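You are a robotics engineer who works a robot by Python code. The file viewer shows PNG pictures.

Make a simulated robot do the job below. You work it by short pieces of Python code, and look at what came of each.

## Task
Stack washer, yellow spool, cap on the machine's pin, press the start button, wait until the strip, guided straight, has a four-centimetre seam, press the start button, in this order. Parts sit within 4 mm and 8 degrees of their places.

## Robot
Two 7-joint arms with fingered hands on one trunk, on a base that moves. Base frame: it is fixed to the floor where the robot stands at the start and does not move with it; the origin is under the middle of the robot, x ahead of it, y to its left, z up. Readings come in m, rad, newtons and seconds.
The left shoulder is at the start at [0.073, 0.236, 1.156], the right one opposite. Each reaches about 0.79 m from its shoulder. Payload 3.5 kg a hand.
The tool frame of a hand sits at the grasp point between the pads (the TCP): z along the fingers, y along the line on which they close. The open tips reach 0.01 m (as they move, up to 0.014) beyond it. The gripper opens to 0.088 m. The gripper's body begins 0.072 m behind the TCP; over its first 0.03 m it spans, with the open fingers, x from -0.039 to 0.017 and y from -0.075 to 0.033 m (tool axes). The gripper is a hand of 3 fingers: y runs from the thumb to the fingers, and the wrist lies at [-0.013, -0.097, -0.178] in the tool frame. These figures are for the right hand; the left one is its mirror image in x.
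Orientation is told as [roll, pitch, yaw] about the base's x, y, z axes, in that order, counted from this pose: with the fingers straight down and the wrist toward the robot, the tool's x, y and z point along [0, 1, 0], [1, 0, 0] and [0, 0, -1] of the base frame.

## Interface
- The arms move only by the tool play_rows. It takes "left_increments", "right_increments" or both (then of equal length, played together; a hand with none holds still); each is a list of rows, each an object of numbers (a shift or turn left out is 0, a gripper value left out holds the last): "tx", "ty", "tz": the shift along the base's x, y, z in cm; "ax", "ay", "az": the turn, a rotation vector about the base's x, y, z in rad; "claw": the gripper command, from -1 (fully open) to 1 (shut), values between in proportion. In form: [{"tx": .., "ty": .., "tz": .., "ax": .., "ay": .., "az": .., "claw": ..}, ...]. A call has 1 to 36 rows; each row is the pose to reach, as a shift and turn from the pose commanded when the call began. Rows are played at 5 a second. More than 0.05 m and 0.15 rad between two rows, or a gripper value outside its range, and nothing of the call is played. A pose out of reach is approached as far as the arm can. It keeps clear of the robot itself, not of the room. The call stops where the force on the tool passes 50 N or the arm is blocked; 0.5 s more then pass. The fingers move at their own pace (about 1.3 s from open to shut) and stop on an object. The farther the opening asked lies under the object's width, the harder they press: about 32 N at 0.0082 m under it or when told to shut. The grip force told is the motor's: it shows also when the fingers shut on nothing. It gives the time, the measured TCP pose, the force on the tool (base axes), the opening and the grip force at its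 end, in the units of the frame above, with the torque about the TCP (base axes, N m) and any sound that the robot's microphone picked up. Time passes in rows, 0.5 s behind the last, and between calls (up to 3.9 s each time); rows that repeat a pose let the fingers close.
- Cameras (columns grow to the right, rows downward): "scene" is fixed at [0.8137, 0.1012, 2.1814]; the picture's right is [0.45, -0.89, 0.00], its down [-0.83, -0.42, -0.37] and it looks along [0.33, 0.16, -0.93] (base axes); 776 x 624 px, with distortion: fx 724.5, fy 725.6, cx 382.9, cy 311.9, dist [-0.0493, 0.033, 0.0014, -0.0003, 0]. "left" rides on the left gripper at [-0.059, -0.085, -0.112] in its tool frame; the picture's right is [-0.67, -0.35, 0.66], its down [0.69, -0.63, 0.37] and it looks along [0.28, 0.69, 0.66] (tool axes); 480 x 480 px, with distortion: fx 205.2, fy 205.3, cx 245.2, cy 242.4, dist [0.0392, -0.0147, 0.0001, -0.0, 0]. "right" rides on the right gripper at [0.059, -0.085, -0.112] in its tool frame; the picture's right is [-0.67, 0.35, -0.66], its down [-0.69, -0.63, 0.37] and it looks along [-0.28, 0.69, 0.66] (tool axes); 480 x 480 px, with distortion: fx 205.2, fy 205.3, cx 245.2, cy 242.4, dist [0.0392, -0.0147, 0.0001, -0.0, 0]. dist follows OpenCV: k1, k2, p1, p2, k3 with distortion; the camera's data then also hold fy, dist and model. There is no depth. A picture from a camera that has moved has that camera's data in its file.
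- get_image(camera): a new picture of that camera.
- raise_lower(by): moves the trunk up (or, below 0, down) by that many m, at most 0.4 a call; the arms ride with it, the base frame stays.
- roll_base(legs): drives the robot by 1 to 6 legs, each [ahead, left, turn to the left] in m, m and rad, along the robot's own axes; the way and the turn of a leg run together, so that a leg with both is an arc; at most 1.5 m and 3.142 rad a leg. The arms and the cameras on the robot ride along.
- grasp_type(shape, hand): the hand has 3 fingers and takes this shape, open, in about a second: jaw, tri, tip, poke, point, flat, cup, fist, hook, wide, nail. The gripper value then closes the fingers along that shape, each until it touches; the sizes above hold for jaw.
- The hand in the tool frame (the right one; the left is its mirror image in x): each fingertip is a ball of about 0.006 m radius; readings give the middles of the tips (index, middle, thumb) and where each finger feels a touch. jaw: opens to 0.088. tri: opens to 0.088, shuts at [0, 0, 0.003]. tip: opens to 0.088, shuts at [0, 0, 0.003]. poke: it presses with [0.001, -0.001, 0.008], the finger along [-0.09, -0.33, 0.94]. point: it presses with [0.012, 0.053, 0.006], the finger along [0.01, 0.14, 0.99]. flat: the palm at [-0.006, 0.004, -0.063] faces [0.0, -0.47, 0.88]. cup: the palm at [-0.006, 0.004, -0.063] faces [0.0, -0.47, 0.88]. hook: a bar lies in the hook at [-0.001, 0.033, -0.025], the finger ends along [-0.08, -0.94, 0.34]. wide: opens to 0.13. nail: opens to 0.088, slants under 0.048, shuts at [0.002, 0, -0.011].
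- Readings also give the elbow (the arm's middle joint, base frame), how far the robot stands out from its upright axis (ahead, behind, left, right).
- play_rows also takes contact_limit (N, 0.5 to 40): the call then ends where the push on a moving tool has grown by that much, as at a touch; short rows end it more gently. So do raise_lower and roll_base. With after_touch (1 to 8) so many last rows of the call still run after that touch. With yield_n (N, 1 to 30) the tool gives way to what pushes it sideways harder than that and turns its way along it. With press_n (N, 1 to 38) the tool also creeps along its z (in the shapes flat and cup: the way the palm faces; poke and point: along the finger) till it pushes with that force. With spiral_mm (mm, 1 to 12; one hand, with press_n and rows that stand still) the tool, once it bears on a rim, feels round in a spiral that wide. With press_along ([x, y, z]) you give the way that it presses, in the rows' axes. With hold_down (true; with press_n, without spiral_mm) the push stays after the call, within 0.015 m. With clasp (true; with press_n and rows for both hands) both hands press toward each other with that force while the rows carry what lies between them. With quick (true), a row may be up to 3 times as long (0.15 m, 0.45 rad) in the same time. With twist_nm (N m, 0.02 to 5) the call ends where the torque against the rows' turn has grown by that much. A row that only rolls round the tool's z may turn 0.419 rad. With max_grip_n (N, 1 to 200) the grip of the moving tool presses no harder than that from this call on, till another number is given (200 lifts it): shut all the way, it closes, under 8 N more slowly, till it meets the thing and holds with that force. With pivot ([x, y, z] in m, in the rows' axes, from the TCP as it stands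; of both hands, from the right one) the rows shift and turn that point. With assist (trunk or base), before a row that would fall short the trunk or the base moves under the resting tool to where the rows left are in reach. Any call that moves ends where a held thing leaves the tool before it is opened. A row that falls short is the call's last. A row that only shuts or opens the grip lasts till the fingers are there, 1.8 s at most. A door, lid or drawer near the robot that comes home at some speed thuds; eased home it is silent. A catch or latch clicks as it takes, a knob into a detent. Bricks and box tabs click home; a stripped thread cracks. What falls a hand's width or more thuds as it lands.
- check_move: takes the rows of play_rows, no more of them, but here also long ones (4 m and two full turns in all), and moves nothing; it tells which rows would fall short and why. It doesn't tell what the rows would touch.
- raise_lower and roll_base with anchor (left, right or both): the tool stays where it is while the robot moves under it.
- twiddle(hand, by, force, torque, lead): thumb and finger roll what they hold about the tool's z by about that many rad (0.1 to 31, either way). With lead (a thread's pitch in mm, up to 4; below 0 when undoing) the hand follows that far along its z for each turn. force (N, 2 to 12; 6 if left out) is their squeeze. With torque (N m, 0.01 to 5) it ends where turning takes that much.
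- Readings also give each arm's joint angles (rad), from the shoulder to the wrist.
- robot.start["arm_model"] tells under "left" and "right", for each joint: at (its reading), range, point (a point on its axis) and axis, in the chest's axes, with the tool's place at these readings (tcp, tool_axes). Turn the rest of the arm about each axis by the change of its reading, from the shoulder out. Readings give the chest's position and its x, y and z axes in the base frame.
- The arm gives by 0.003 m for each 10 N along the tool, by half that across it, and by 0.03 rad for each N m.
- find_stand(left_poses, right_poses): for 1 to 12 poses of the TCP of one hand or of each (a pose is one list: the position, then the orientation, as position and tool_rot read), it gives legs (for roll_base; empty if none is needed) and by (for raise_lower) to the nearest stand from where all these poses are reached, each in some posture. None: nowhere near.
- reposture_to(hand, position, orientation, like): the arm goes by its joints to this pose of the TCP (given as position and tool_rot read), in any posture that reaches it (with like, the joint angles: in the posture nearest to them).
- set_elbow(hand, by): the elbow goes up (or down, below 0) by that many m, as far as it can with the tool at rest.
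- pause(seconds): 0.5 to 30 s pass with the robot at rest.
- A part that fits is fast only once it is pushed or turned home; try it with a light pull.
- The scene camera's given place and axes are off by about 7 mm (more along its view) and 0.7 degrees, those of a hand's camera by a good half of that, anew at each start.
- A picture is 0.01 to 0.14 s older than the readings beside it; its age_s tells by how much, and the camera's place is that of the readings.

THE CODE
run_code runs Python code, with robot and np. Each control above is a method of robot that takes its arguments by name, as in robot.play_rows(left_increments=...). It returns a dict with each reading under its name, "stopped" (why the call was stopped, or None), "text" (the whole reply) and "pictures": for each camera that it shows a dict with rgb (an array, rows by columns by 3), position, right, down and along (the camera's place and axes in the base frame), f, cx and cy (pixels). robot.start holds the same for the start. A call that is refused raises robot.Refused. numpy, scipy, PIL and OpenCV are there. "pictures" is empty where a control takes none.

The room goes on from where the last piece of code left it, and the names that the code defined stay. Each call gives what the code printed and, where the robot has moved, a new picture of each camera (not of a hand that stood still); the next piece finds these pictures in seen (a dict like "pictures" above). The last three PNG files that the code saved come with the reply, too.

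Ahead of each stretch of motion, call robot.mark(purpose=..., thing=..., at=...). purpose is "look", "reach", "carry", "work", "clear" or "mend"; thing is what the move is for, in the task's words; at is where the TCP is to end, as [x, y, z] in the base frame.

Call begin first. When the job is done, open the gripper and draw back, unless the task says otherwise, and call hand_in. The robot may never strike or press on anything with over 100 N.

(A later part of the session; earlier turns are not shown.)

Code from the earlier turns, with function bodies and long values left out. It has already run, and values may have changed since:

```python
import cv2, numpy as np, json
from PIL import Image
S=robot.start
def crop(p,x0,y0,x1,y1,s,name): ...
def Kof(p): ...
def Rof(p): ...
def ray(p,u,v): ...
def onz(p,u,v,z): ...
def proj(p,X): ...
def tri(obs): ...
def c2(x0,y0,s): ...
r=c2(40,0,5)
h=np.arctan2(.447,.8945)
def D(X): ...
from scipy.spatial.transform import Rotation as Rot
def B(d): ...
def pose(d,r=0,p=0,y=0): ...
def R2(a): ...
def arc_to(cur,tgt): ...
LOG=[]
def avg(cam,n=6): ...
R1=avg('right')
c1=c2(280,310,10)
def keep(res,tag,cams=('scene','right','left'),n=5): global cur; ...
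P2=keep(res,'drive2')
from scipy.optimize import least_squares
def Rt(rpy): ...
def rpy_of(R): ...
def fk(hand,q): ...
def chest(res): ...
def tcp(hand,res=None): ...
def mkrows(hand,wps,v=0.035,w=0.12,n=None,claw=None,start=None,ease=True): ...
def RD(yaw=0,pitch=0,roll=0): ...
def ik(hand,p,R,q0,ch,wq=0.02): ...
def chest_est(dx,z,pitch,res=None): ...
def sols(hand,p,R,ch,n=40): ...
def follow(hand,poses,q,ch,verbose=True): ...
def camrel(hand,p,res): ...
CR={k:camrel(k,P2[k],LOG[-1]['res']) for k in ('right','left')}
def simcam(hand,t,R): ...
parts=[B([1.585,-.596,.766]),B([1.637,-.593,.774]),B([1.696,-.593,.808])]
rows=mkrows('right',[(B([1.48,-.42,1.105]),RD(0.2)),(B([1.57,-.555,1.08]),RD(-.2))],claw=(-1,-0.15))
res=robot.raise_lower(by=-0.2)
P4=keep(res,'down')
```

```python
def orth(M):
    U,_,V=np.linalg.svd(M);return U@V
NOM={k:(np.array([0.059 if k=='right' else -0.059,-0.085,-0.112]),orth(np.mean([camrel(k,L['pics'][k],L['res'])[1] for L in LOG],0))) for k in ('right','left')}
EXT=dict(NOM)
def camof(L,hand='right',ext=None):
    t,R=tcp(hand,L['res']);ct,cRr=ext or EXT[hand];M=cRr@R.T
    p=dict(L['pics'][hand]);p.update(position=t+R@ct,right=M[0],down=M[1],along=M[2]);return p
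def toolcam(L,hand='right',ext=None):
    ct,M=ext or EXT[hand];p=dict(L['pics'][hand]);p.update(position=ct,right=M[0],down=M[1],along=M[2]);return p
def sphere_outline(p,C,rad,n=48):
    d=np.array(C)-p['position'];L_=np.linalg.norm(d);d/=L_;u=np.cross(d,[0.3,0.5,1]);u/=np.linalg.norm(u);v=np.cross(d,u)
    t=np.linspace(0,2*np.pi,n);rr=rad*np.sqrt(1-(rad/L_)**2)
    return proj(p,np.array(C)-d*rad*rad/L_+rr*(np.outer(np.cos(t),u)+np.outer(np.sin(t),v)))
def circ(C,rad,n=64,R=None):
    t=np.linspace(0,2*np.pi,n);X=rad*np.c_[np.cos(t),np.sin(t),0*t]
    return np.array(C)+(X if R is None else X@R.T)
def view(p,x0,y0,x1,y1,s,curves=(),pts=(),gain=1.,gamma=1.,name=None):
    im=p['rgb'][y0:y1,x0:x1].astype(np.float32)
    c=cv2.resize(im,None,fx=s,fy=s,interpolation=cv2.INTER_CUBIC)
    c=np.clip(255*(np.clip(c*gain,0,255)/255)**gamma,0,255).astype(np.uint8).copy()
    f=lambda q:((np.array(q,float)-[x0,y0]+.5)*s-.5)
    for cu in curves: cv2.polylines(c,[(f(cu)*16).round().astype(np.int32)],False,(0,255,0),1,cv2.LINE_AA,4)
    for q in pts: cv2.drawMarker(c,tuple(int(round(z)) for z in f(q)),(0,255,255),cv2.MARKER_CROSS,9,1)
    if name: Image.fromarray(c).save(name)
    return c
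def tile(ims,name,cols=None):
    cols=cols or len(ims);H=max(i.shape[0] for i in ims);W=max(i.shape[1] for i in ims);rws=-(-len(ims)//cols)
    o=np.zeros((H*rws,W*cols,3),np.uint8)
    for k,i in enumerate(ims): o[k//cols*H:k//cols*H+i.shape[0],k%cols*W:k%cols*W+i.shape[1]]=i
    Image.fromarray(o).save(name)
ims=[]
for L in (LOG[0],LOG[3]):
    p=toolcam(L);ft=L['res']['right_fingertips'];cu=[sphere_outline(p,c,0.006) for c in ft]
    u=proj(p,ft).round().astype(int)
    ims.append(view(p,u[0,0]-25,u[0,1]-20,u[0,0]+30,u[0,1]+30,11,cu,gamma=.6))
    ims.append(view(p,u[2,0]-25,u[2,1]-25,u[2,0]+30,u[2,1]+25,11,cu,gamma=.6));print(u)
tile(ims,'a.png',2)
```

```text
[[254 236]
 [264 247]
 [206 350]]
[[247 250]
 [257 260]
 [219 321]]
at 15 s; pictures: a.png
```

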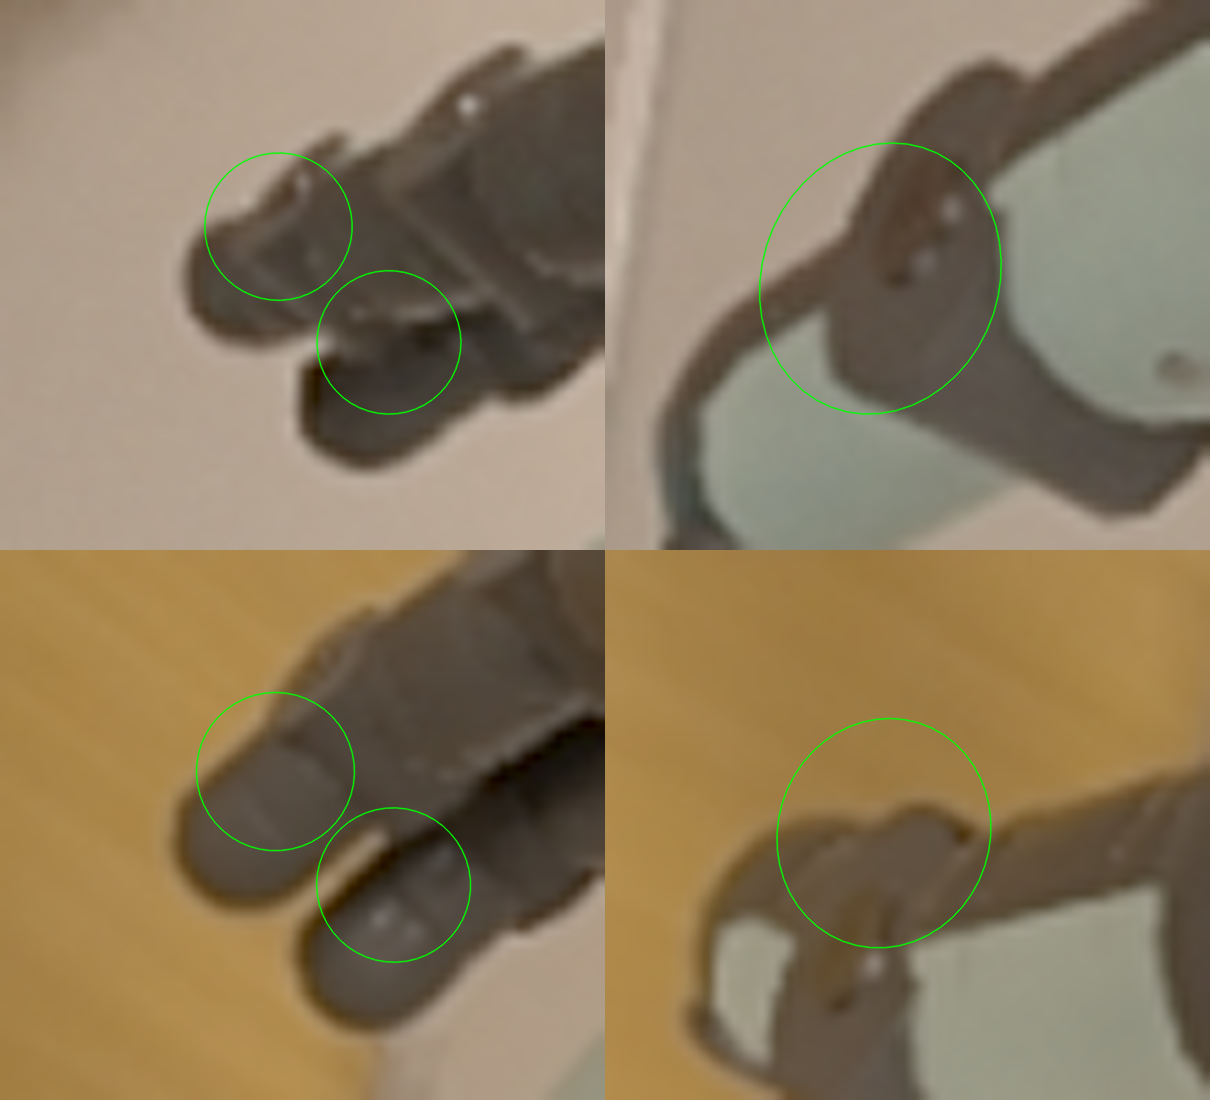

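```python
def projf(p,X):
    c=(X-p['position'])@Rof(p).T;z=np.maximum(c[...,2],1e-3);x=c[...,0]/z;y=c[...,1]/z;r2=np.minimum(x*x+y*y,3.5)
    k1,k2,p1,p2,k3=p['dist'];g=1+k1*r2+k2*r2*r2
    return np.stack([p['f']*(x*g+2*p1*x*y+p2*(r2+2*x*x))+p['cx'],p['fy']*(y*g+p1*(r2+2*y*y)+2*p2*x*y)+p['cy']],-1)
def ortho(p,d0,d1,l0,l1,z,res=0.001,src=None):
    # picture up = desk depth, picture right = desk right
    dd=np.arange(d1,d0,-res);ll=np.arange(l1,l0,-res);Lg,Dg=np.meshgrid(ll,dd)
    X=np.stack([Dg*np.cos(h)-Lg*np.sin(h),Dg*np.sin(h)+Lg*np.cos(h),0*Dg+z],-1)
    uv=projf(p,X).astype(np.float32)
    return cv2.remap(p['rgb'] if src is None else src,uv[...,0],uv[...,1],cv2.INTER_CUBIC),X,uv
ims=[ortho(camof(L),0.95,2.0,-0.85,0.1,0.745,0.002)[0] for L in LOG]
tile(ims,'a.png',3)
```

```text
at 15 s; pictures: a.png
```

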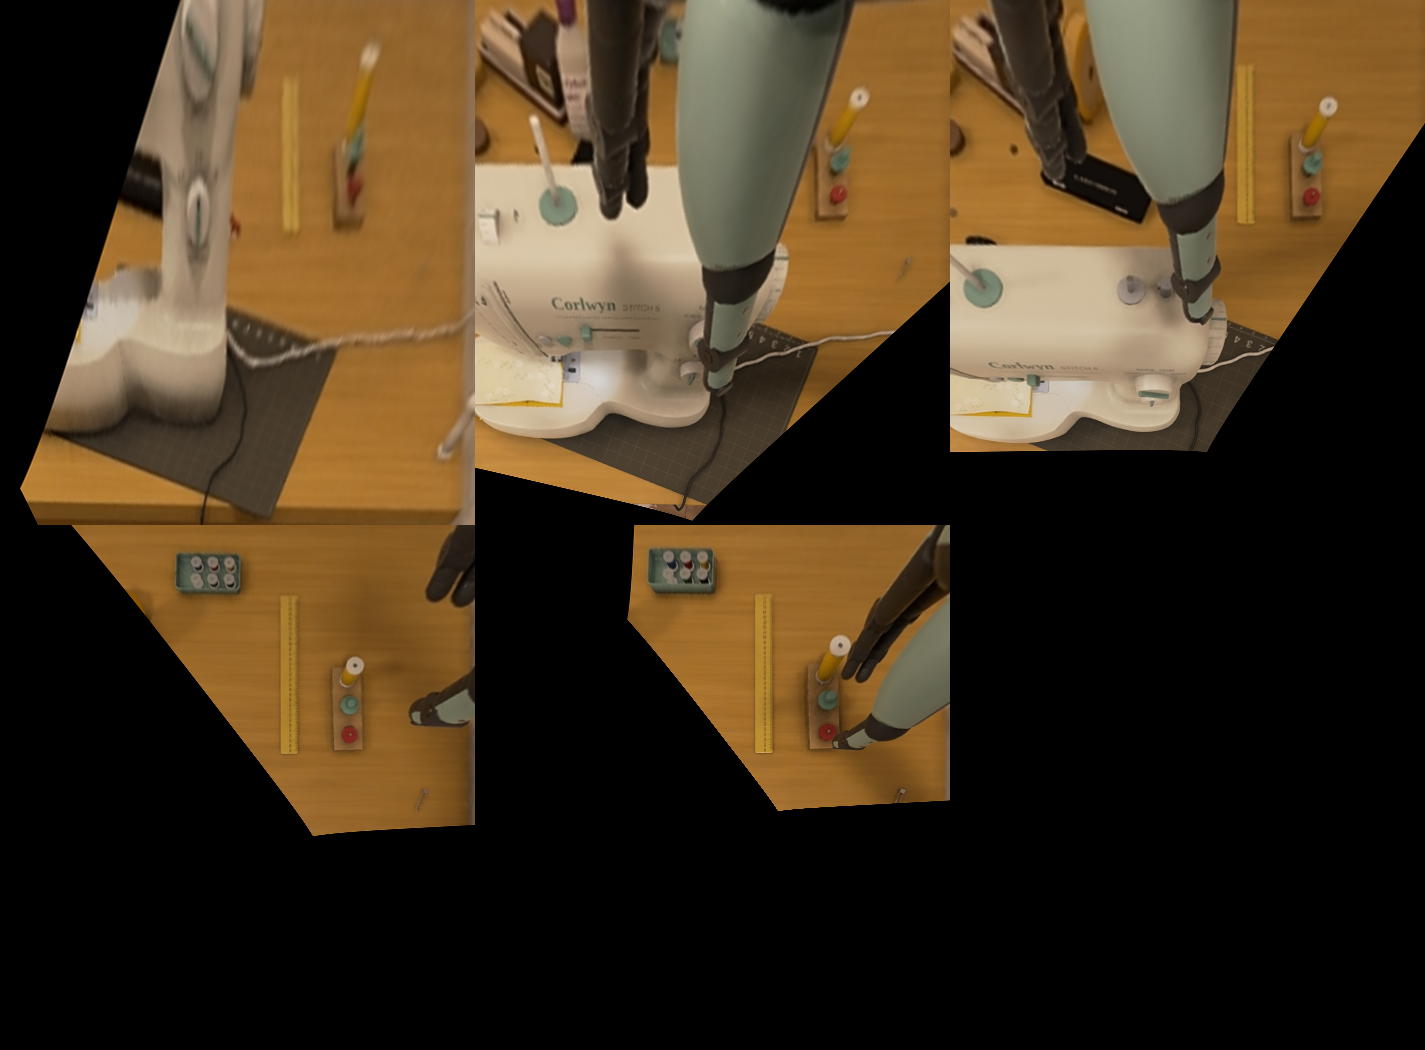

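```python
def handmask(L,hand='right'):
    m=np.full((480,480),255,np.uint8)
    poly=np.array([[232,235],[262,212],[305,198],[375,208],[480,268],[480,480],[420,480],[418,420],[345,330],[285,360],[195,392],[178,372],[195,312],[245,300],[232,270]])
    if hand=='left': poly=np.array([[0,200],[60,225],[150,190],[195,195],[252,222],[248,285],[305,335],[298,362],[215,330],[165,295],[105,360],[70,450],[0,480]])
    cv2.fillPoly(m,[poly],0);return m
def gray(im): return (im.astype(np.float32)@np.array([.4,.35,.25],np.float32))
def patch(p,X,n,half,step,src):
    n=np.array(n,float);u=np.cross(n,[0.13,1,0.05]);u/=np.linalg.norm(u);v=np.cross(n,u)
    g=np.arange(-half,half+1)*step;A,Bb=np.meshgrid(g,g)
    uv=projf(p,X+A[...,None]*u+Bb[...,None]*v).astype(np.float32)
    return cv2.remap(src,uv[...,0],uv[...,1],cv2.INTER_CUBIC),u,v,uv
def match(pa,pb,X,n=(0,0,1),hw=14,sr=12,ma=None,mb=None):
    da=np.linalg.norm(X-pa['position']);db=np.linalg.norm(X-pb['position']);step=max(da,db)/205/2.5
    A,u,v,uva=patch(pa,X,n,hw,step,pa['rgb'].astype(np.float32));Bp,_,_,uvb=patch(pb,X,n,hw+sr,step,pb['rgb'].astype(np.float32))
    for uv,m in ((uva,ma),(uvb[sr:-sr,sr:-sr],mb)):
        if uv.min()<1 or uv.max()>478: return None
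        if m is not None and (m[uv[...,1].astype(int),uv[...,0].astype(int)]==0).mean()>0.02: return None
    sg=lambda d:np.sqrt(max(0.3,(2.0)**2*(1-(d/max(da,db))**2)))
    A=cv2.GaussianBlur(A,(0,0),sg(da));Bp=cv2.GaussianBlur(Bp,(0,0),sg(db))
    c=cv2.matchTemplate(Bp,A,cv2.TM_CCOEFF_NORMED);_,mx,_,(i,j)=cv2.minMaxLoc(c)
    if i in(0,2*sr) or j in(0,2*sr): return None
    H=np.array([[c[j,i+1]-2*mx+c[j,i-1],(c[j+1,i+1]-c[j+1,i-1]-c[j-1,i+1]+c[j-1,i-1])/4],[0,c[j+1,i]-2*mx+c[j-1,i]]]);H[1,0]=H[0,1]
    ev=np.linalg.eigvalsh(-H)
    if ev[0]<0.004: return None
    d=-np.linalg.solve(H,[(c[j,i+1]-c[j,i-1])/2,(c[j+1,i]-c[j-1,i])/2])
    if np.abs(d).max()>1: return None
    return projf(pa,X),projf(pb,X+((i+d[0]-sr)*u+(j+d[1]-sr)*v)*step),mx
def pairmatch(La,Lb,zs,hand='right',thr=0.93,handb=None):
    pa,pb=camof(La,hand),camof(Lb,handb or hand);ma,mb=handmask(La,hand),handmask(Lb,handb or hand)
    g=cv2.GaussianBlur(gray(pa['rgb']),(0,0),0.8)
    cs=cv2.goodFeaturesToTrack(g,250,0.004,6,mask=ma,blockSize=5)[:,0];out=[]
    for u,v in cs:
        best=None
        for z in zs:
            o,d=ray(pa,u,v)
            if d[2]>-0.25: continue
            m=match(pa,pb,onz(pa,u,v,z),ma=ma,mb=mb)
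            if m and m[2]>thr and (best is None or m[2]>best[2]): best=m
        if best:
            X,e=tri([(pa,*best[0]),(pb,*best[1])])
            if e[0]>0.006 or not 0.72<X[2]<1.1: continue
            m=match(pa,pb,onz(pa,u,v,X[2]),ma=ma,mb=mb)
            if m and m[2]>thr: out.append((m[0],m[1],X,m[2]))
    return out
ZS=list(np.arange(0.745,0.83,0.015))+[1.015,1.03]
PM={}
for i,j in ((1,2),(2,3),(2,4),(3,4),(1,3),(1,4),(0,1),(0,2),(0,3)):
    PM[i,j]=pairmatch(LOG[i],LOG[j],ZS);print(i,j,len(PM[i,j]))
```

```text
1 2 49
2 3 2
2 4 0
3 4 33
1 3 0
1 4 0
0 1 2
0 2 1
0 3 1
at 15 s; pictures: none, as the robot has not moved
```

```python
land={'rulFL':[1.543,-.411,.747],'rulFR':[1.543,-.447,.747],'rulBL':[1.857,-.411,.747],'rulBR':[1.857,-.447,.747]}
ims=[]
for i in (1,2,3,4):
    ims.append(ortho(camof(LOG[i]),1.52,1.89,-0.66,-0.44,0.747,0.0006)[0])
tile(ims,'a.png')
ims=[view(LOG[4]['pics']['right'],185,290,225,335,14,gamma=.7),view(LOG[4]['pics']['right'],198,250,238,295,14,gamma=.7),view(LOG[4]['pics']['right'],208,212,258,262,12,gamma=.7)]
tile(ims,'b.png')
```

```text
at 15 s; pictures: a.png, b.png
```

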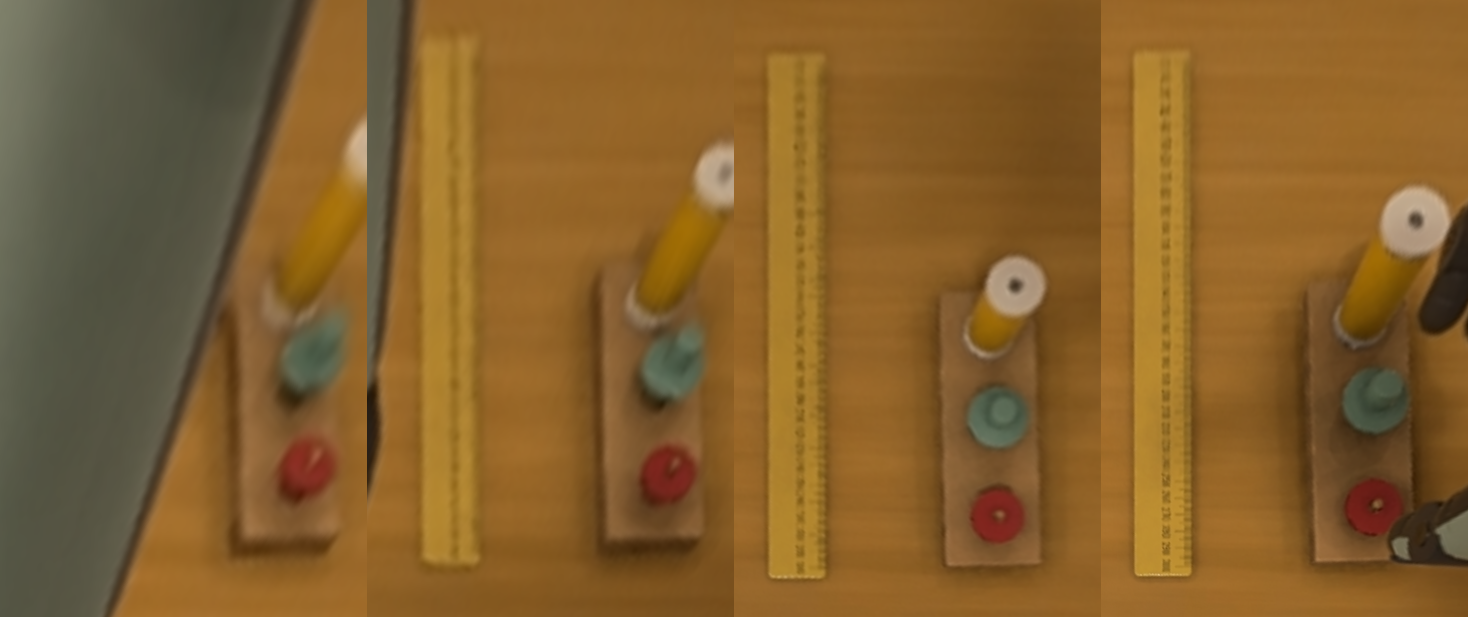

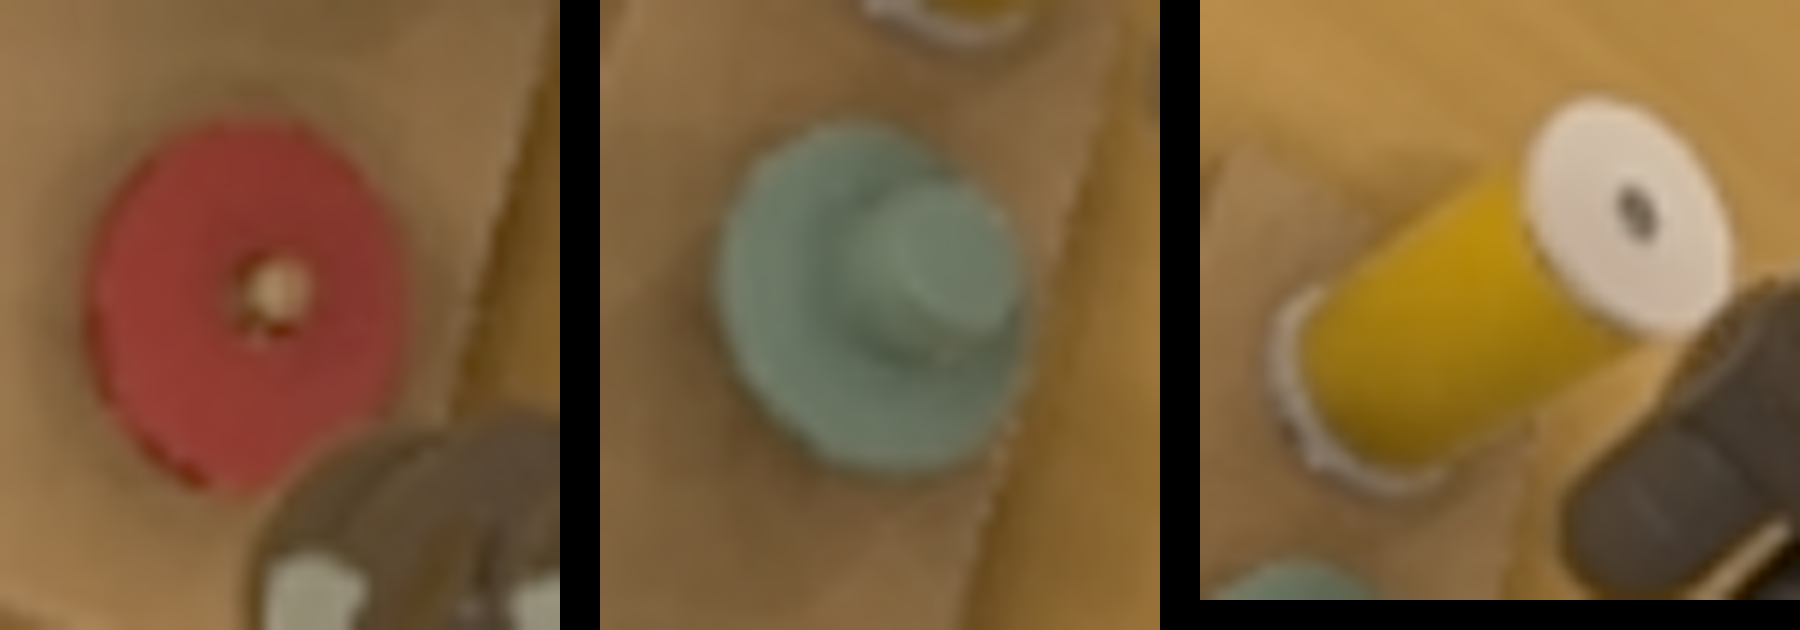

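```python
def o2p(i,x,y):
    x-=367*(i-1);return projf(camof(LOG[i]),B([1.89-y*.0006,-0.44-x*.0006,.747]))
LM={'rBL':{2:(421,37),3:(768,54),4:(1134,51)},'rBR':{2:(478,37),3:(825,53),4:(1190,50)},
'rFL':{2:(422,564),3:(769,578),4:(1135,576)},'rFR':{2:(479,564),3:(826,577),4:(1192,575)},
'wash':{1:(307,468),2:(668,474),3:(997,515),4:(1373,507)},'spool':{2:(727,175),3:(1015,285),4:(1416,220)},
'hFL':{1:(243,541),2:(607,540),3:(947,565),4:(1315,562)}}
TR={}
for k,o in LM.items(): TR[k]={i:o2p(i,*xy) for i,xy in o.items()}
TR['spool'][1]=np.array(c1(544,283));TR['spool'][0]=np.array(r(1010,338));TR['wash'][0]=np.array(r(988,428))
TR['rFL'][0]=np.array(r(868,355));TR['rFR'][0]=np.array(r(894,385));TR['rBL'][0]=np.array(r(890,230));TR['rBR'][0]=np.array(r(913,250))
for (i,j),ms in PM.items():
    for k,m in enumerate(ms): TR[f'm{i}_{j}_{k}']={i:m[0],j:m[1]}
# fingertip balls seen in the pictures (tool frame point, pixel, sigma)
tv=lambda x0,y0,s,x,y:np.array([x0+(x+.5)/s-.5,y0+(y+.5)/s-.5])
TIPS=[(LOG[0]['res']['right_fingertips'][0],tv(229,216,11,252,281),1.5),(LOG[0]['res']['right_fingertips'][1],tv(229,216,11,365,403),1.5),
(LOG[3]['res']['right_fingertips'][0],tv(222,230,11,245,838-550),1.5),(LOG[3]['res']['right_fingertips'][1],tv(222,230,11,368,960-550),1.5)]
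from scipy.sparse import lil_matrix
def bundle(TR,TIPS=(),hand='right',sp=0.0004,sr=0.0012,spx=0.35,verbose=True):
    keys=list(TR);views=sorted({i for k in keys for i in TR[k]});vi={v:n for n,v in enumerate(views)}
    X0=np.array([tri([(camof(LOG[i],hand),*uv) for i,uv in TR[k].items()])[0] for k in keys])
    ob=np.array([(vi[i],n,*uv) for n,k in enumerate(keys) for i,uv in TR[k].items()]);ov=ob[:,0].astype(int);op=ob[:,1].astype(int)
    Ts=np.array([tcp(hand,LOG[i]['res'])[0] for i in views]);Rs=np.array([tcp(hand,LOG[i]['res'])[1] for i in views]);nv=len(views)
    pc=dict(LOG[0]['pics'][hand]);pc.update(position=np.zeros(3),right=[1,0,0],down=[0,1,0],along=[0,0,1])
    def un(x):
        ct=NOM[hand][0]+x[:3]*1e-3;M=NOM[hand][1]@Rot.from_rotvec(x[3:6]*1e-3).as_matrix();dv=x[6:6+6*nv].reshape(nv,6)*1e-3
        return ct,M,Ts+dv[:,:3],Rot.from_rotvec(dv[:,3:]).as_matrix()@Rs,X0+x[6+6*nv:].reshape(-1,3)*1e-3,dv
    def f(x):
        ct,M,T,R,X,dv=un(x)
        c=(np.einsum('nji,nj->ni',R[ov],X[op]-T[ov])-ct)@M.T
        e=(projf(pc,c)-ob[:,2:])/spx; n2=(e**2).sum(1,keepdims=True)+1e-12; e=e*np.sqrt(np.log1p(n2/4)*4/n2)
        out=[e.ravel(),(dv/np.r_[[sp]*3,[sr]*3]).ravel(),x[:3]/4,x[3:6]/7]
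        for C,uv,s in TIPS: out.append((projf(pc,(np.array(C)-ct)@M.T)-uv)/s)
        return np.concatenate(out)
    n=6+6*nv+3*len(keys);m=len(f(np.zeros(n)))
    s=least_squares(f,np.zeros(n),x_scale='jac',max_nfev=60)
    ct,M,T,R,X,dv=un(s.x);cov=np.linalg.inv(s.jac.T@s.jac+1e-9*np.eye(n));sd=np.sqrt(np.diag(cov))
    if verbose:
        print('ext',s.x[:6].round(2),'sd',sd[:6].round(2),'px rms',np.sqrt((s.fun[:2*len(ob)]**2).mean())*spx,'tips',s.fun[m-2*len(TIPS):].round(1) if len(TIPS) else '')
    return (ct,M),dict(zip(keys,X)),{v:(T[n_],R[n_],dv[n_]) for v,n_ in vi.items()},dict(zip(keys,sd[6+6*nv:].reshape(-1,3)))
for tp in ((),TIPS):
    ext,XX,VV,SD=bundle(TR,tp)
    for k in LM: print(k,D(XX[k]),SD[k].round(2))
    print({v:(VV[v][2]*1e3).round(1).tolist() for v in VV})
```

```text
ext [ 0.    7.32 -0.02  4.11 -5.11  5.29] sd [1.7  1.45 4.   1.56 1.56 1.24] px rms 0.11356563355433517 tips 
rBL [ 1.8657 -0.4586  0.7503] [2.63 2.4  4.6 ]
rBR [ 1.8654 -0.492   0.7512] [2.77 2.31 4.62]
rFL [ 1.5517 -0.4609  0.753 ] [1.21 1.76 4.41]
rFR [ 1.5528 -0.4945  0.7513] [1.26 1.69 4.37]
wash [ 1.5858 -0.5912  0.7716] [1.48 1.64 4.31]
spool [ 1.6942 -0.5882  0.8161] [2.   1.81 4.35]
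hFL [ 1.559  -0.5646  0.7592] [1.38 1.6  4.38]
{0: [0.0, -0.0, -0.0, -0.0, -0.2, 0.1], 1: [-0.1, 0.2, -0.0, -0.5, 0.2, 0.9], 2: [0.0, -0.1, -0.0, 0.7, 0.2, -0.2], 3: [-0.0, -0.1, -0.0, -0.3, 0.1, -0.2], 4: [0.0, 0.0, 0.1, 0.1, 0.0, -0.4]}
ext [-0.85  6.8   0.4   4.24 -5.56  5.02] sd [0.7  1.06 1.12 1.54 1.33 1.14] px rms 0.11379862502967442 tips [ 0.   0.4  0.1  0.1 -0.   0.1 -0.  -0.3]
rBL [ 1.8649 -0.4593  0.7502] [2.46 1.43 2.54]
rBR [ 1.8645 -0.4927  0.7512] [2.6  1.33 2.59]
rFL [ 1.5511 -0.4615  0.753 ] [1.07 0.76 2.13]
rFR [ 1.5521 -0.4951  0.7513] [1.09 0.71 2.08]
wash [ 1.5851 -0.5917  0.7714] [1.28 0.77 1.98]
spool [ 1.6935 -0.5888  0.8158] [1.85 0.8  2.1 ]
hFL [ 1.5583 -0.5651  0.7591] [1.18 0.74 2.08]
{0: [0.0, -0.0, -0.0, -0.0, -0.2, 0.1], 1: [-0.0, 0.2, -0.0, -0.5, 0.3, 0.9], 2: [-0.0, -0.1, -0.0, 0.8, 0.2, -0.2], 3: [-0.0, -0.1, -0.0, -0.4, 0.1, -0.2], 4: [0.0, 0.0, 0.1, 0.1, -0.0, -0.4]}
at 15 s; pictures: none, as the robot has not moved
```

```python
EXT['right']=ext
p1,p2=camof(LOG[1]),camof(LOG[2])
tile([view(p1,222,190,272,232,14),view(p2,160,168,210,215,14)],'a.png')
def edgefit(p,C,rad,score,z=None,angs=None,sr=3.0,sign=-1):
    # subpixel edge points round a projected horizontal circle; score: image -> scalar, falling outward if sign<0
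    im=cv2.GaussianBlur(score(p['rgb'].astype(np.float32)),(0,0),0.5);c=projf(p,np.array(C));out=[]
    for t in (np.linspace(0,2*np.pi,48,endpoint=False) if angs is None else angs):
        f=lambda t:projf(p,np.array(C)+rad*np.array([np.cos(t),np.sin(t),0]))
        q=f(t);tg=f(t+.01)-f(t-.01);n=np.array([tg[1],-tg[0]]);n/=np.linalg.norm(n)
        if n@(q-c)<0:n=-n
        s=np.arange(-sr,sr+.01,.1);uv=(q+s[:,None]*n).astype(np.float32)
        v=cv2.remap(im,uv[None,:,0],uv[None,:,1],cv2.INTER_CUBIC)[0]
        g=np.convolve(np.gradient(v)*sign,np.hanning(13)/6,'same');k=g.argmax()
        if 3<k<len(s)-4: out.append((*uv[k],g[k]))
    out=np.array(out);return out[out[:,2]>0.35*np.median(out[:,2])][:,:2]
def circfit(obs,C0,r0,fixz=None,fixr=None):
    def f(x):
        z=x[2] if fixz is None else fixz;rr=x[3] if fixr is None else fixr;o=[]
        for p,E in obs:
            sc_=np.linalg.norm(x[:3]-p['position'])/205
            o+=[(np.linalg.norm(onz(p,u,v,z)[:2]-x[:2])-rr)/sc_ for u,v in E]
        return np.r_[o,(x[2]-z)*1e3,(x[3]-rr)*1e3]
    s=least_squares(f,np.r_[C0,r0],loss='cauchy',f_scale=0.3,x_scale=1e-3);return s.x[:3],s.x[3],np.median(np.abs(s.fun))
red=lambda im:(im[...,0]-1.7*im[...,1])
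teal=lambda im:(im[...,1]-im[...,0])
blue=lambda im:im[...,2]
p3,p4=camof(LOG[3]),camof(LOG[4])
Cw,rw,e=circfit([(p,edgefit(p,XX['wash'],.015,red)) for p in (p2,p3,p4)],XX['wash'],.015);print('washer',D(Cw),rw,e)
C0=B([1.639,-.59,.775]);Cc,rc,e=circfit([(p,edgefit(p,C0,.016,teal)) for p in (p3,p4)],C0,.016);print('cap',D(Cc),rc,e)
Cs,rs,e=circfit([(p,edgefit(p,XX['spool'],.014,blue)) for p in (p2,p3,p4)],XX['spool'],.014);print('spool',D(Cs),rs,e)
cu=lambda p:[projf(p,circ(Cw,rw)),projf(p,circ(Cc,rc)),projf(p,circ(Cs,rs)),projf(p,circ([*Cs[:2],.761],rs)),projf(p,circ([*Cc[:2],Cc[2]+.014],.007))]
tile([view(p4,180,210,260,335,7,cu(p4),gamma=.7),view(p2,272,380,332,445,13,cu(p2),gamma=.7)],'b.png')
```

```text
washer [ 1.5846 -0.591   0.7727] 0.01543782495843434 0.20219128897230104
cap [ 1.6387 -0.5895  0.778 ] 0.01730664729624623 0.18609486771443073
spool [ 1.6931 -0.5883  0.8159] 0.014945440866234278 0.15380606560757
at 15 s; pictures: a.png, b.png
```

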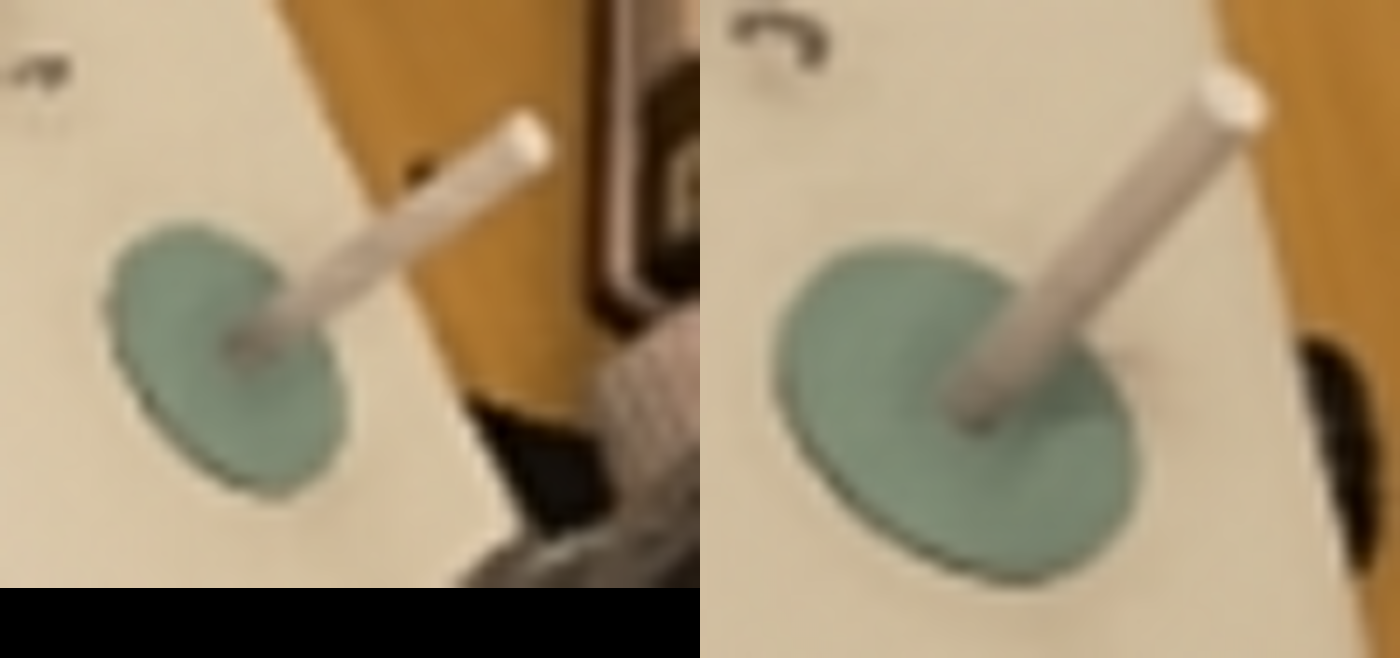

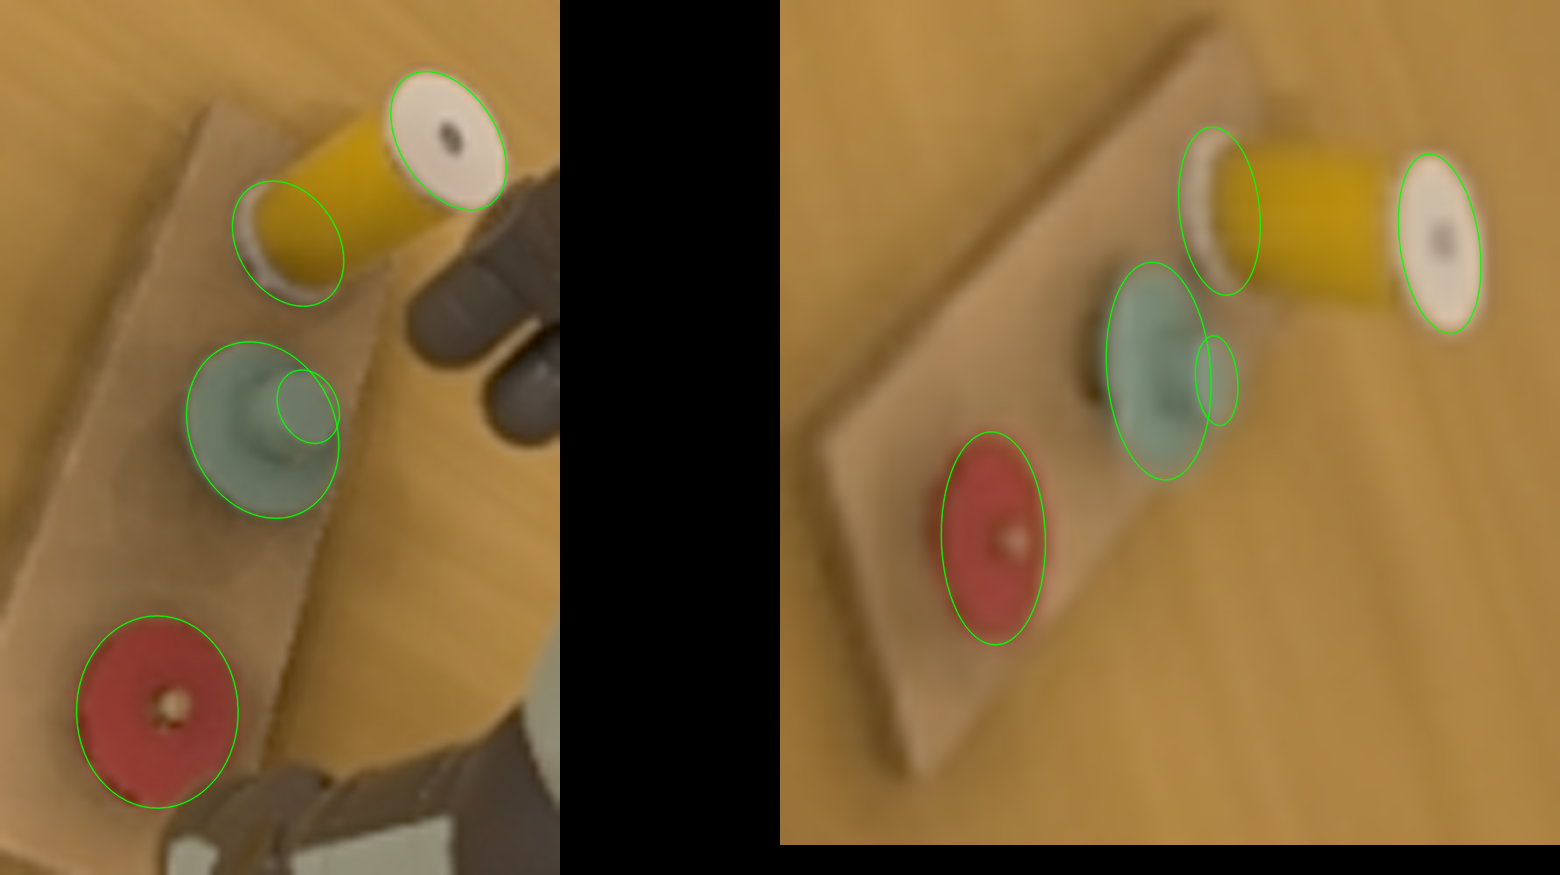

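```python
pin_top,e=tri([(p1,*tv(222,190,14,530,140)),(p2,*tv(160,168,14,535,100))]);print('pin top',pin_top,D(pin_top),e)
Cd,rd,e=circfit([(p,edgefit(p,pin_top-[0,0,.041],.017,teal)) for p in (p1,p2)],pin_top-[0,0,.041],.017);print('disc',D(Cd),rd,e)
def go(hand,wps,tag=None,cams=None,check=True,kw={},**k):
    rows=mkrows(hand,wps,**k)
    if check:
        t=robot.check_move(**{hand+'_increments':rows})['text']
        if not t.startswith('every row'): print(t);return None
    res=robot.play_rows(**{hand+'_increments':rows},**kw)
    keep(res,tag,cams or (hand,'scene'));short(res,hand);print(len(rows),'rows; err mm',((tcp(hand)[0]-wps[-1][0])*1e3).round(1),'view',len(LOG)-1);return res
def short(res,hand):
    print('t',res['time'],'stopped',res['stopped'],'D',D(res[hand+'_position']),'rot',res[hand+'_tool_rot'],'F',res[hand+'_ft_force'],'M',res[hand+'_moment'],'w',res[hand+'_grip_width'],'gf',res[hand+'_grasp_force'])
    for l_ in res['text'].split('\n'):
        if (l_.startswith(hand) and not any(l_.startswith(hand+s) for s in ('_position','_tool_rot','_ft','_moment','_grip_w','_grasp_f','_shape'))) or not l_.startswith(('left','right','time','trunk','robot x','stands','chest')): print('   ',l_)
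Rw=RD(-0.5)
tw=Cw-Rw@np.array([-0.002,-0.0005,0.0018])
res=go('right',[(tw+[0,0,0.027],Rw)],'prewasher',claw=(-0.15,0.125),v=0.025,w=0.08)
```

```text
pin top [1.1916 0.4244 1.0745] [ 1.2557 -0.153   1.0745] [0.0001, 0.0001]
disc [ 1.2552 -0.153   1.0318] 0.014900905002641487 0.23685027946178186
t 16.8 stopped None D [ 1.5873 -0.5905  0.7984] rot [0.001, 0.0, -0.037] F [0.6, -0.2, -0.2] M [0.01, 0.0, -0.03] w 0.0393 gf 0.0
    right_fingertips: [[0.0052, 0.0246, 0.0024], [-0.0087, 0.0245, 0.0036], [0.0002, -0.0263, 0.0019]]
    right_joint angles: [1.243, 1.984, -0.895, 1.536, -2.286, 1.499, -2.236]
    right_elbow: [1.4464, -0.0836, 0.9987]
    right joints allow a turn about the tool's z of: [1.571, -0.698]
6 rows; err mm [ 1.6 -0.4 -3.1] view 5
at 17 s; pictures: scene, right
```

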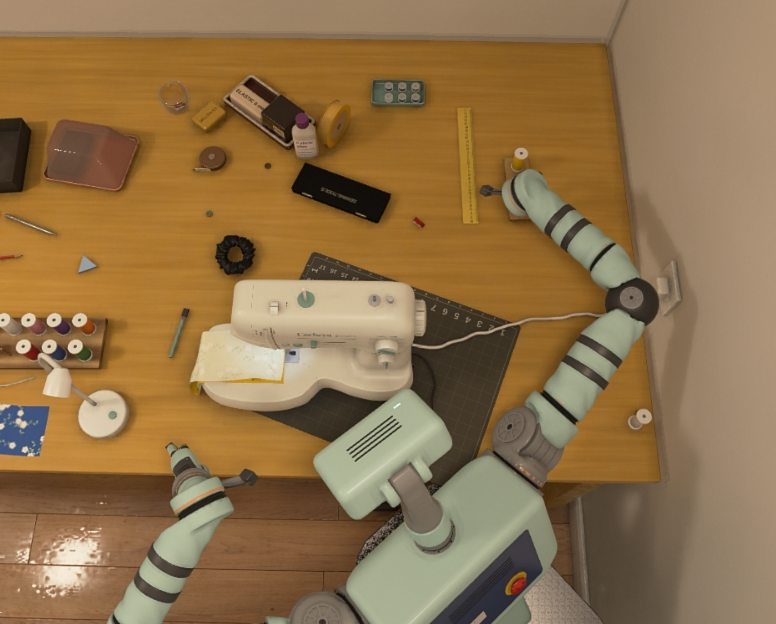

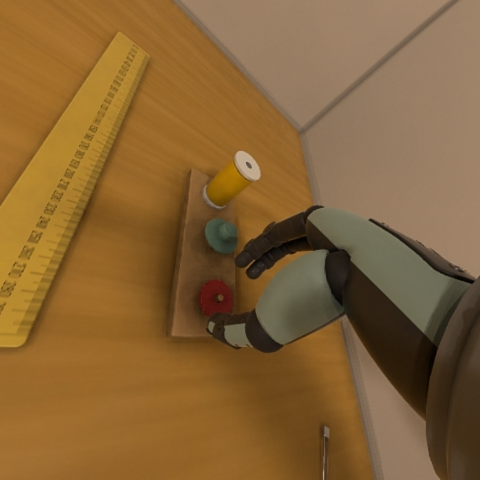

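```python
for i,j in ((4,5),(3,5)):
    PM[i,j]=pairmatch(LOG[i],LOG[j],ZS[:6]);print(i,j,len(PM[i,j]))
    for k,m in enumerate(PM[i,j]): TR[f'm{i}_{j}_{k}']={i:m[0],j:m[1]}
ext,XX,VV,SD=bundle(TR,TIPS);EXT['right']=ext
print({v:(VV[v][2]*1e3).round(1).tolist() for v in VV})
def camv(i,hand='right'):
    p=dict(LOG[i]['pics'][hand])
    if hand=='right' and i in VV:
        t,R,_=VV[i];ct,cRr=EXT[hand];M=cRr@R.T;p.update(position=t+R@ct,right=M[0],down=M[1],along=M[2]);return p
    return camof(LOG[i],hand)
p3,p4,p5=camv(3),camv(4),camv(5)
Cw,rw,e=circfit([(p,edgefit(p,Cw,.015,red)) for p in (p3,p4,p5)],Cw,.015);print('washer',D(Cw),rw,e)
Cc,rc,e=circfit([(p,edgefit(p,Cc,.017,teal)) for p in (p3,p4,p5)],Cc,.017);print('cap',D(Cc),rc,e)
Cs,rs,e=circfit([(p,edgefit(p,Cs,.015,blue)) for p in (p3,p4,p5)],Cs,.015);print('spool',D(Cs),rs,e)
ft=[tcp('right')[0]+tcp('right')[1]@np.array(f) for f in cur['right_fingertips']]
tile([view(p5,190,205,275,345,8,[projf(p5,circ(Cw,rw)),projf(p5,circ(Cc,rc))]+[sphere_outline(p5,c,.006) for c in ft],gamma=.6),view(p5,190,205,275,345,8,gamma=.6)],'a.png')
view(p5,190,140,275,225,10,gamma=.7,name='b.png');
```

```text
4 5 39
3 5 13
ext [-0.97  6.37  0.59  6.01 -4.58  5.12] sd [0.65 0.93 1.06 1.36 1.21 1.13] px rms 0.12060916491672878 tips [-0.1  0.2  0.  -0.1 -0.1 -0.1 -0.1 -0.5]
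{0: [0.0, -0.0, -0.0, -0.1, 0.2, 0.2], 1: [-0.0, 0.2, -0.1, -0.6, 0.5, 0.8], 2: [-0.0, -0.2, -0.0, 0.4, 0.2, -0.5], 3: [0.1, 0.0, -0.0, 0.0, -0.2, -0.8], 4: [0.5, 0.2, 0.4, 0.7, -0.9, -1.3], 5: [-0.5, -0.1, -0.3, -0.5, 0.5, 1.7]}
washer [ 1.5849 -0.5913  0.7735] 0.015356078112372563 0.21859251662138293
cap [ 1.6389 -0.5899  0.7788] 0.017209868461758395 0.25659185416925717
spool [ 1.6927 -0.5884  0.8174] 0.014800348153616048 0.19651473877949166
at 17 s; pictures: a.png, b.png
```

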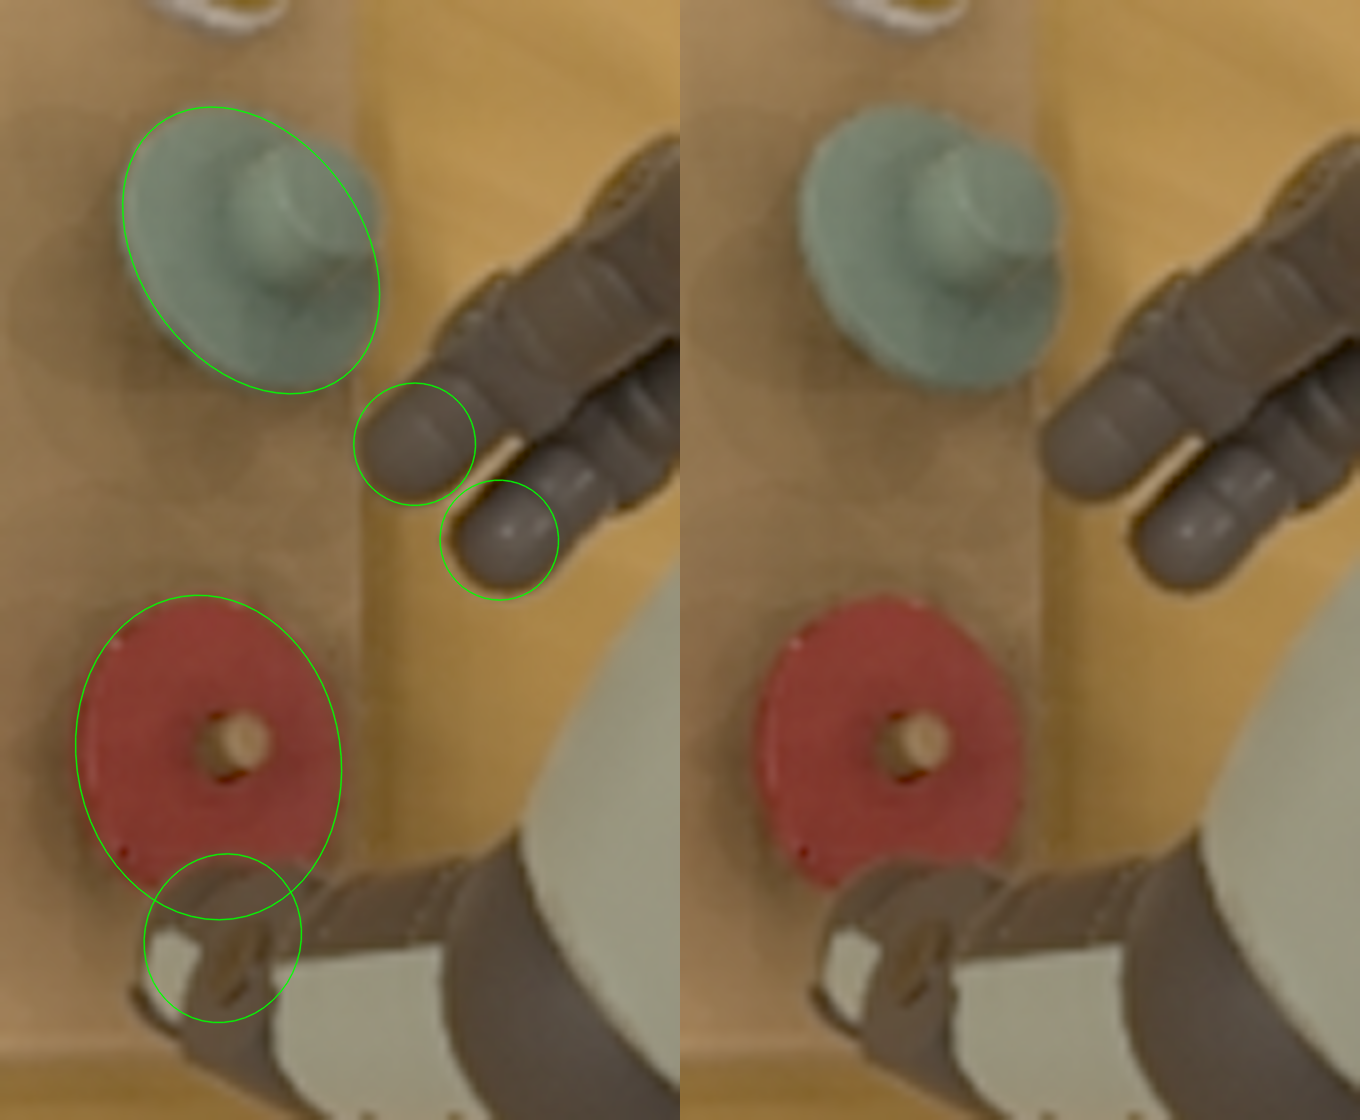

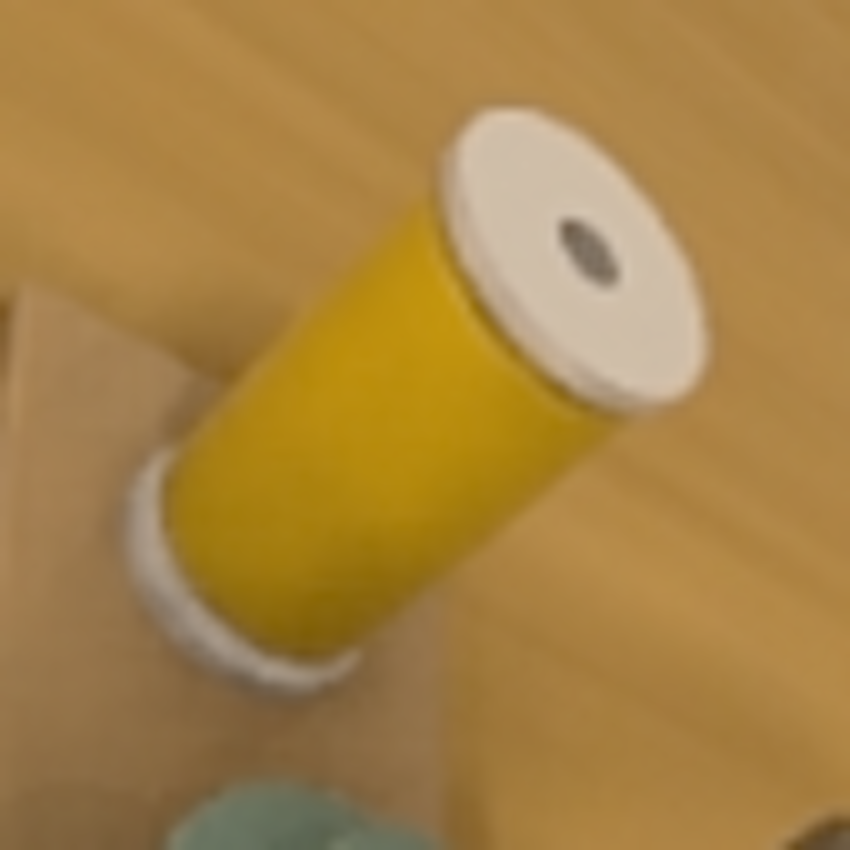

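```python
tw=Cw-Rw@np.array([-0.0018,-0.0003,0.0016])
res=go('right',[(tw,Rw)],'atwasher',v=0.008,kw=dict(contact_limit=4))
p=camof(LOG[-1]);ft=[tcp('right')[0]+tcp('right')[1]@np.array(f) for f in cur['right_fingertips']]
C2,r2,e=circfit([(p,edgefit(p,Cw,.015,red))],Cw,.015,fixr=rw);t,R=tcp('right');print(D(C2),e,'in tool',R.T@(C2-t),R.T@(Cw-t))
tile([view(p,200,205,290,345,8,[projf(p,circ(Cw,rw)),projf(p,circ(Cc,rc))]+[sphere_outline(p,c,.006) for c in ft],gamma=.6),view(p,200,205,290,345,8,gamma=.6)],'a.png')
```

```text
t 18.2 stopped None D [ 1.5845 -0.5889  0.7744] rot [-0.001, -0.001, -0.035] F [0.5, 0.8, -0.5] M [-0.04, 0.0, -0.04] w 0.0393 gf 0.0
    right_fingertips: [[0.0052, 0.0246, 0.0024], [-0.0087, 0.0245, 0.0036], [0.0002, -0.0263, 0.0019]]
    right_joint angles: [1.208, 1.974, -0.925, 1.559, -2.279, 1.435, -2.159]
    right_elbow: [1.4472, -0.0802, 0.9976]
    right joints allow a turn about the tool's z of: [1.571, -0.698]
5 rows; err mm [-1.8  0.2 -0.7] view 6
[ 1.5839 -0.5916  0.7721] 0.3760712925354709 in tool [-0.0027  0.0007  0.0023] [-0.0019  0.0015  0.0009]
at 18 s; pictures: scene, right, a.png
```

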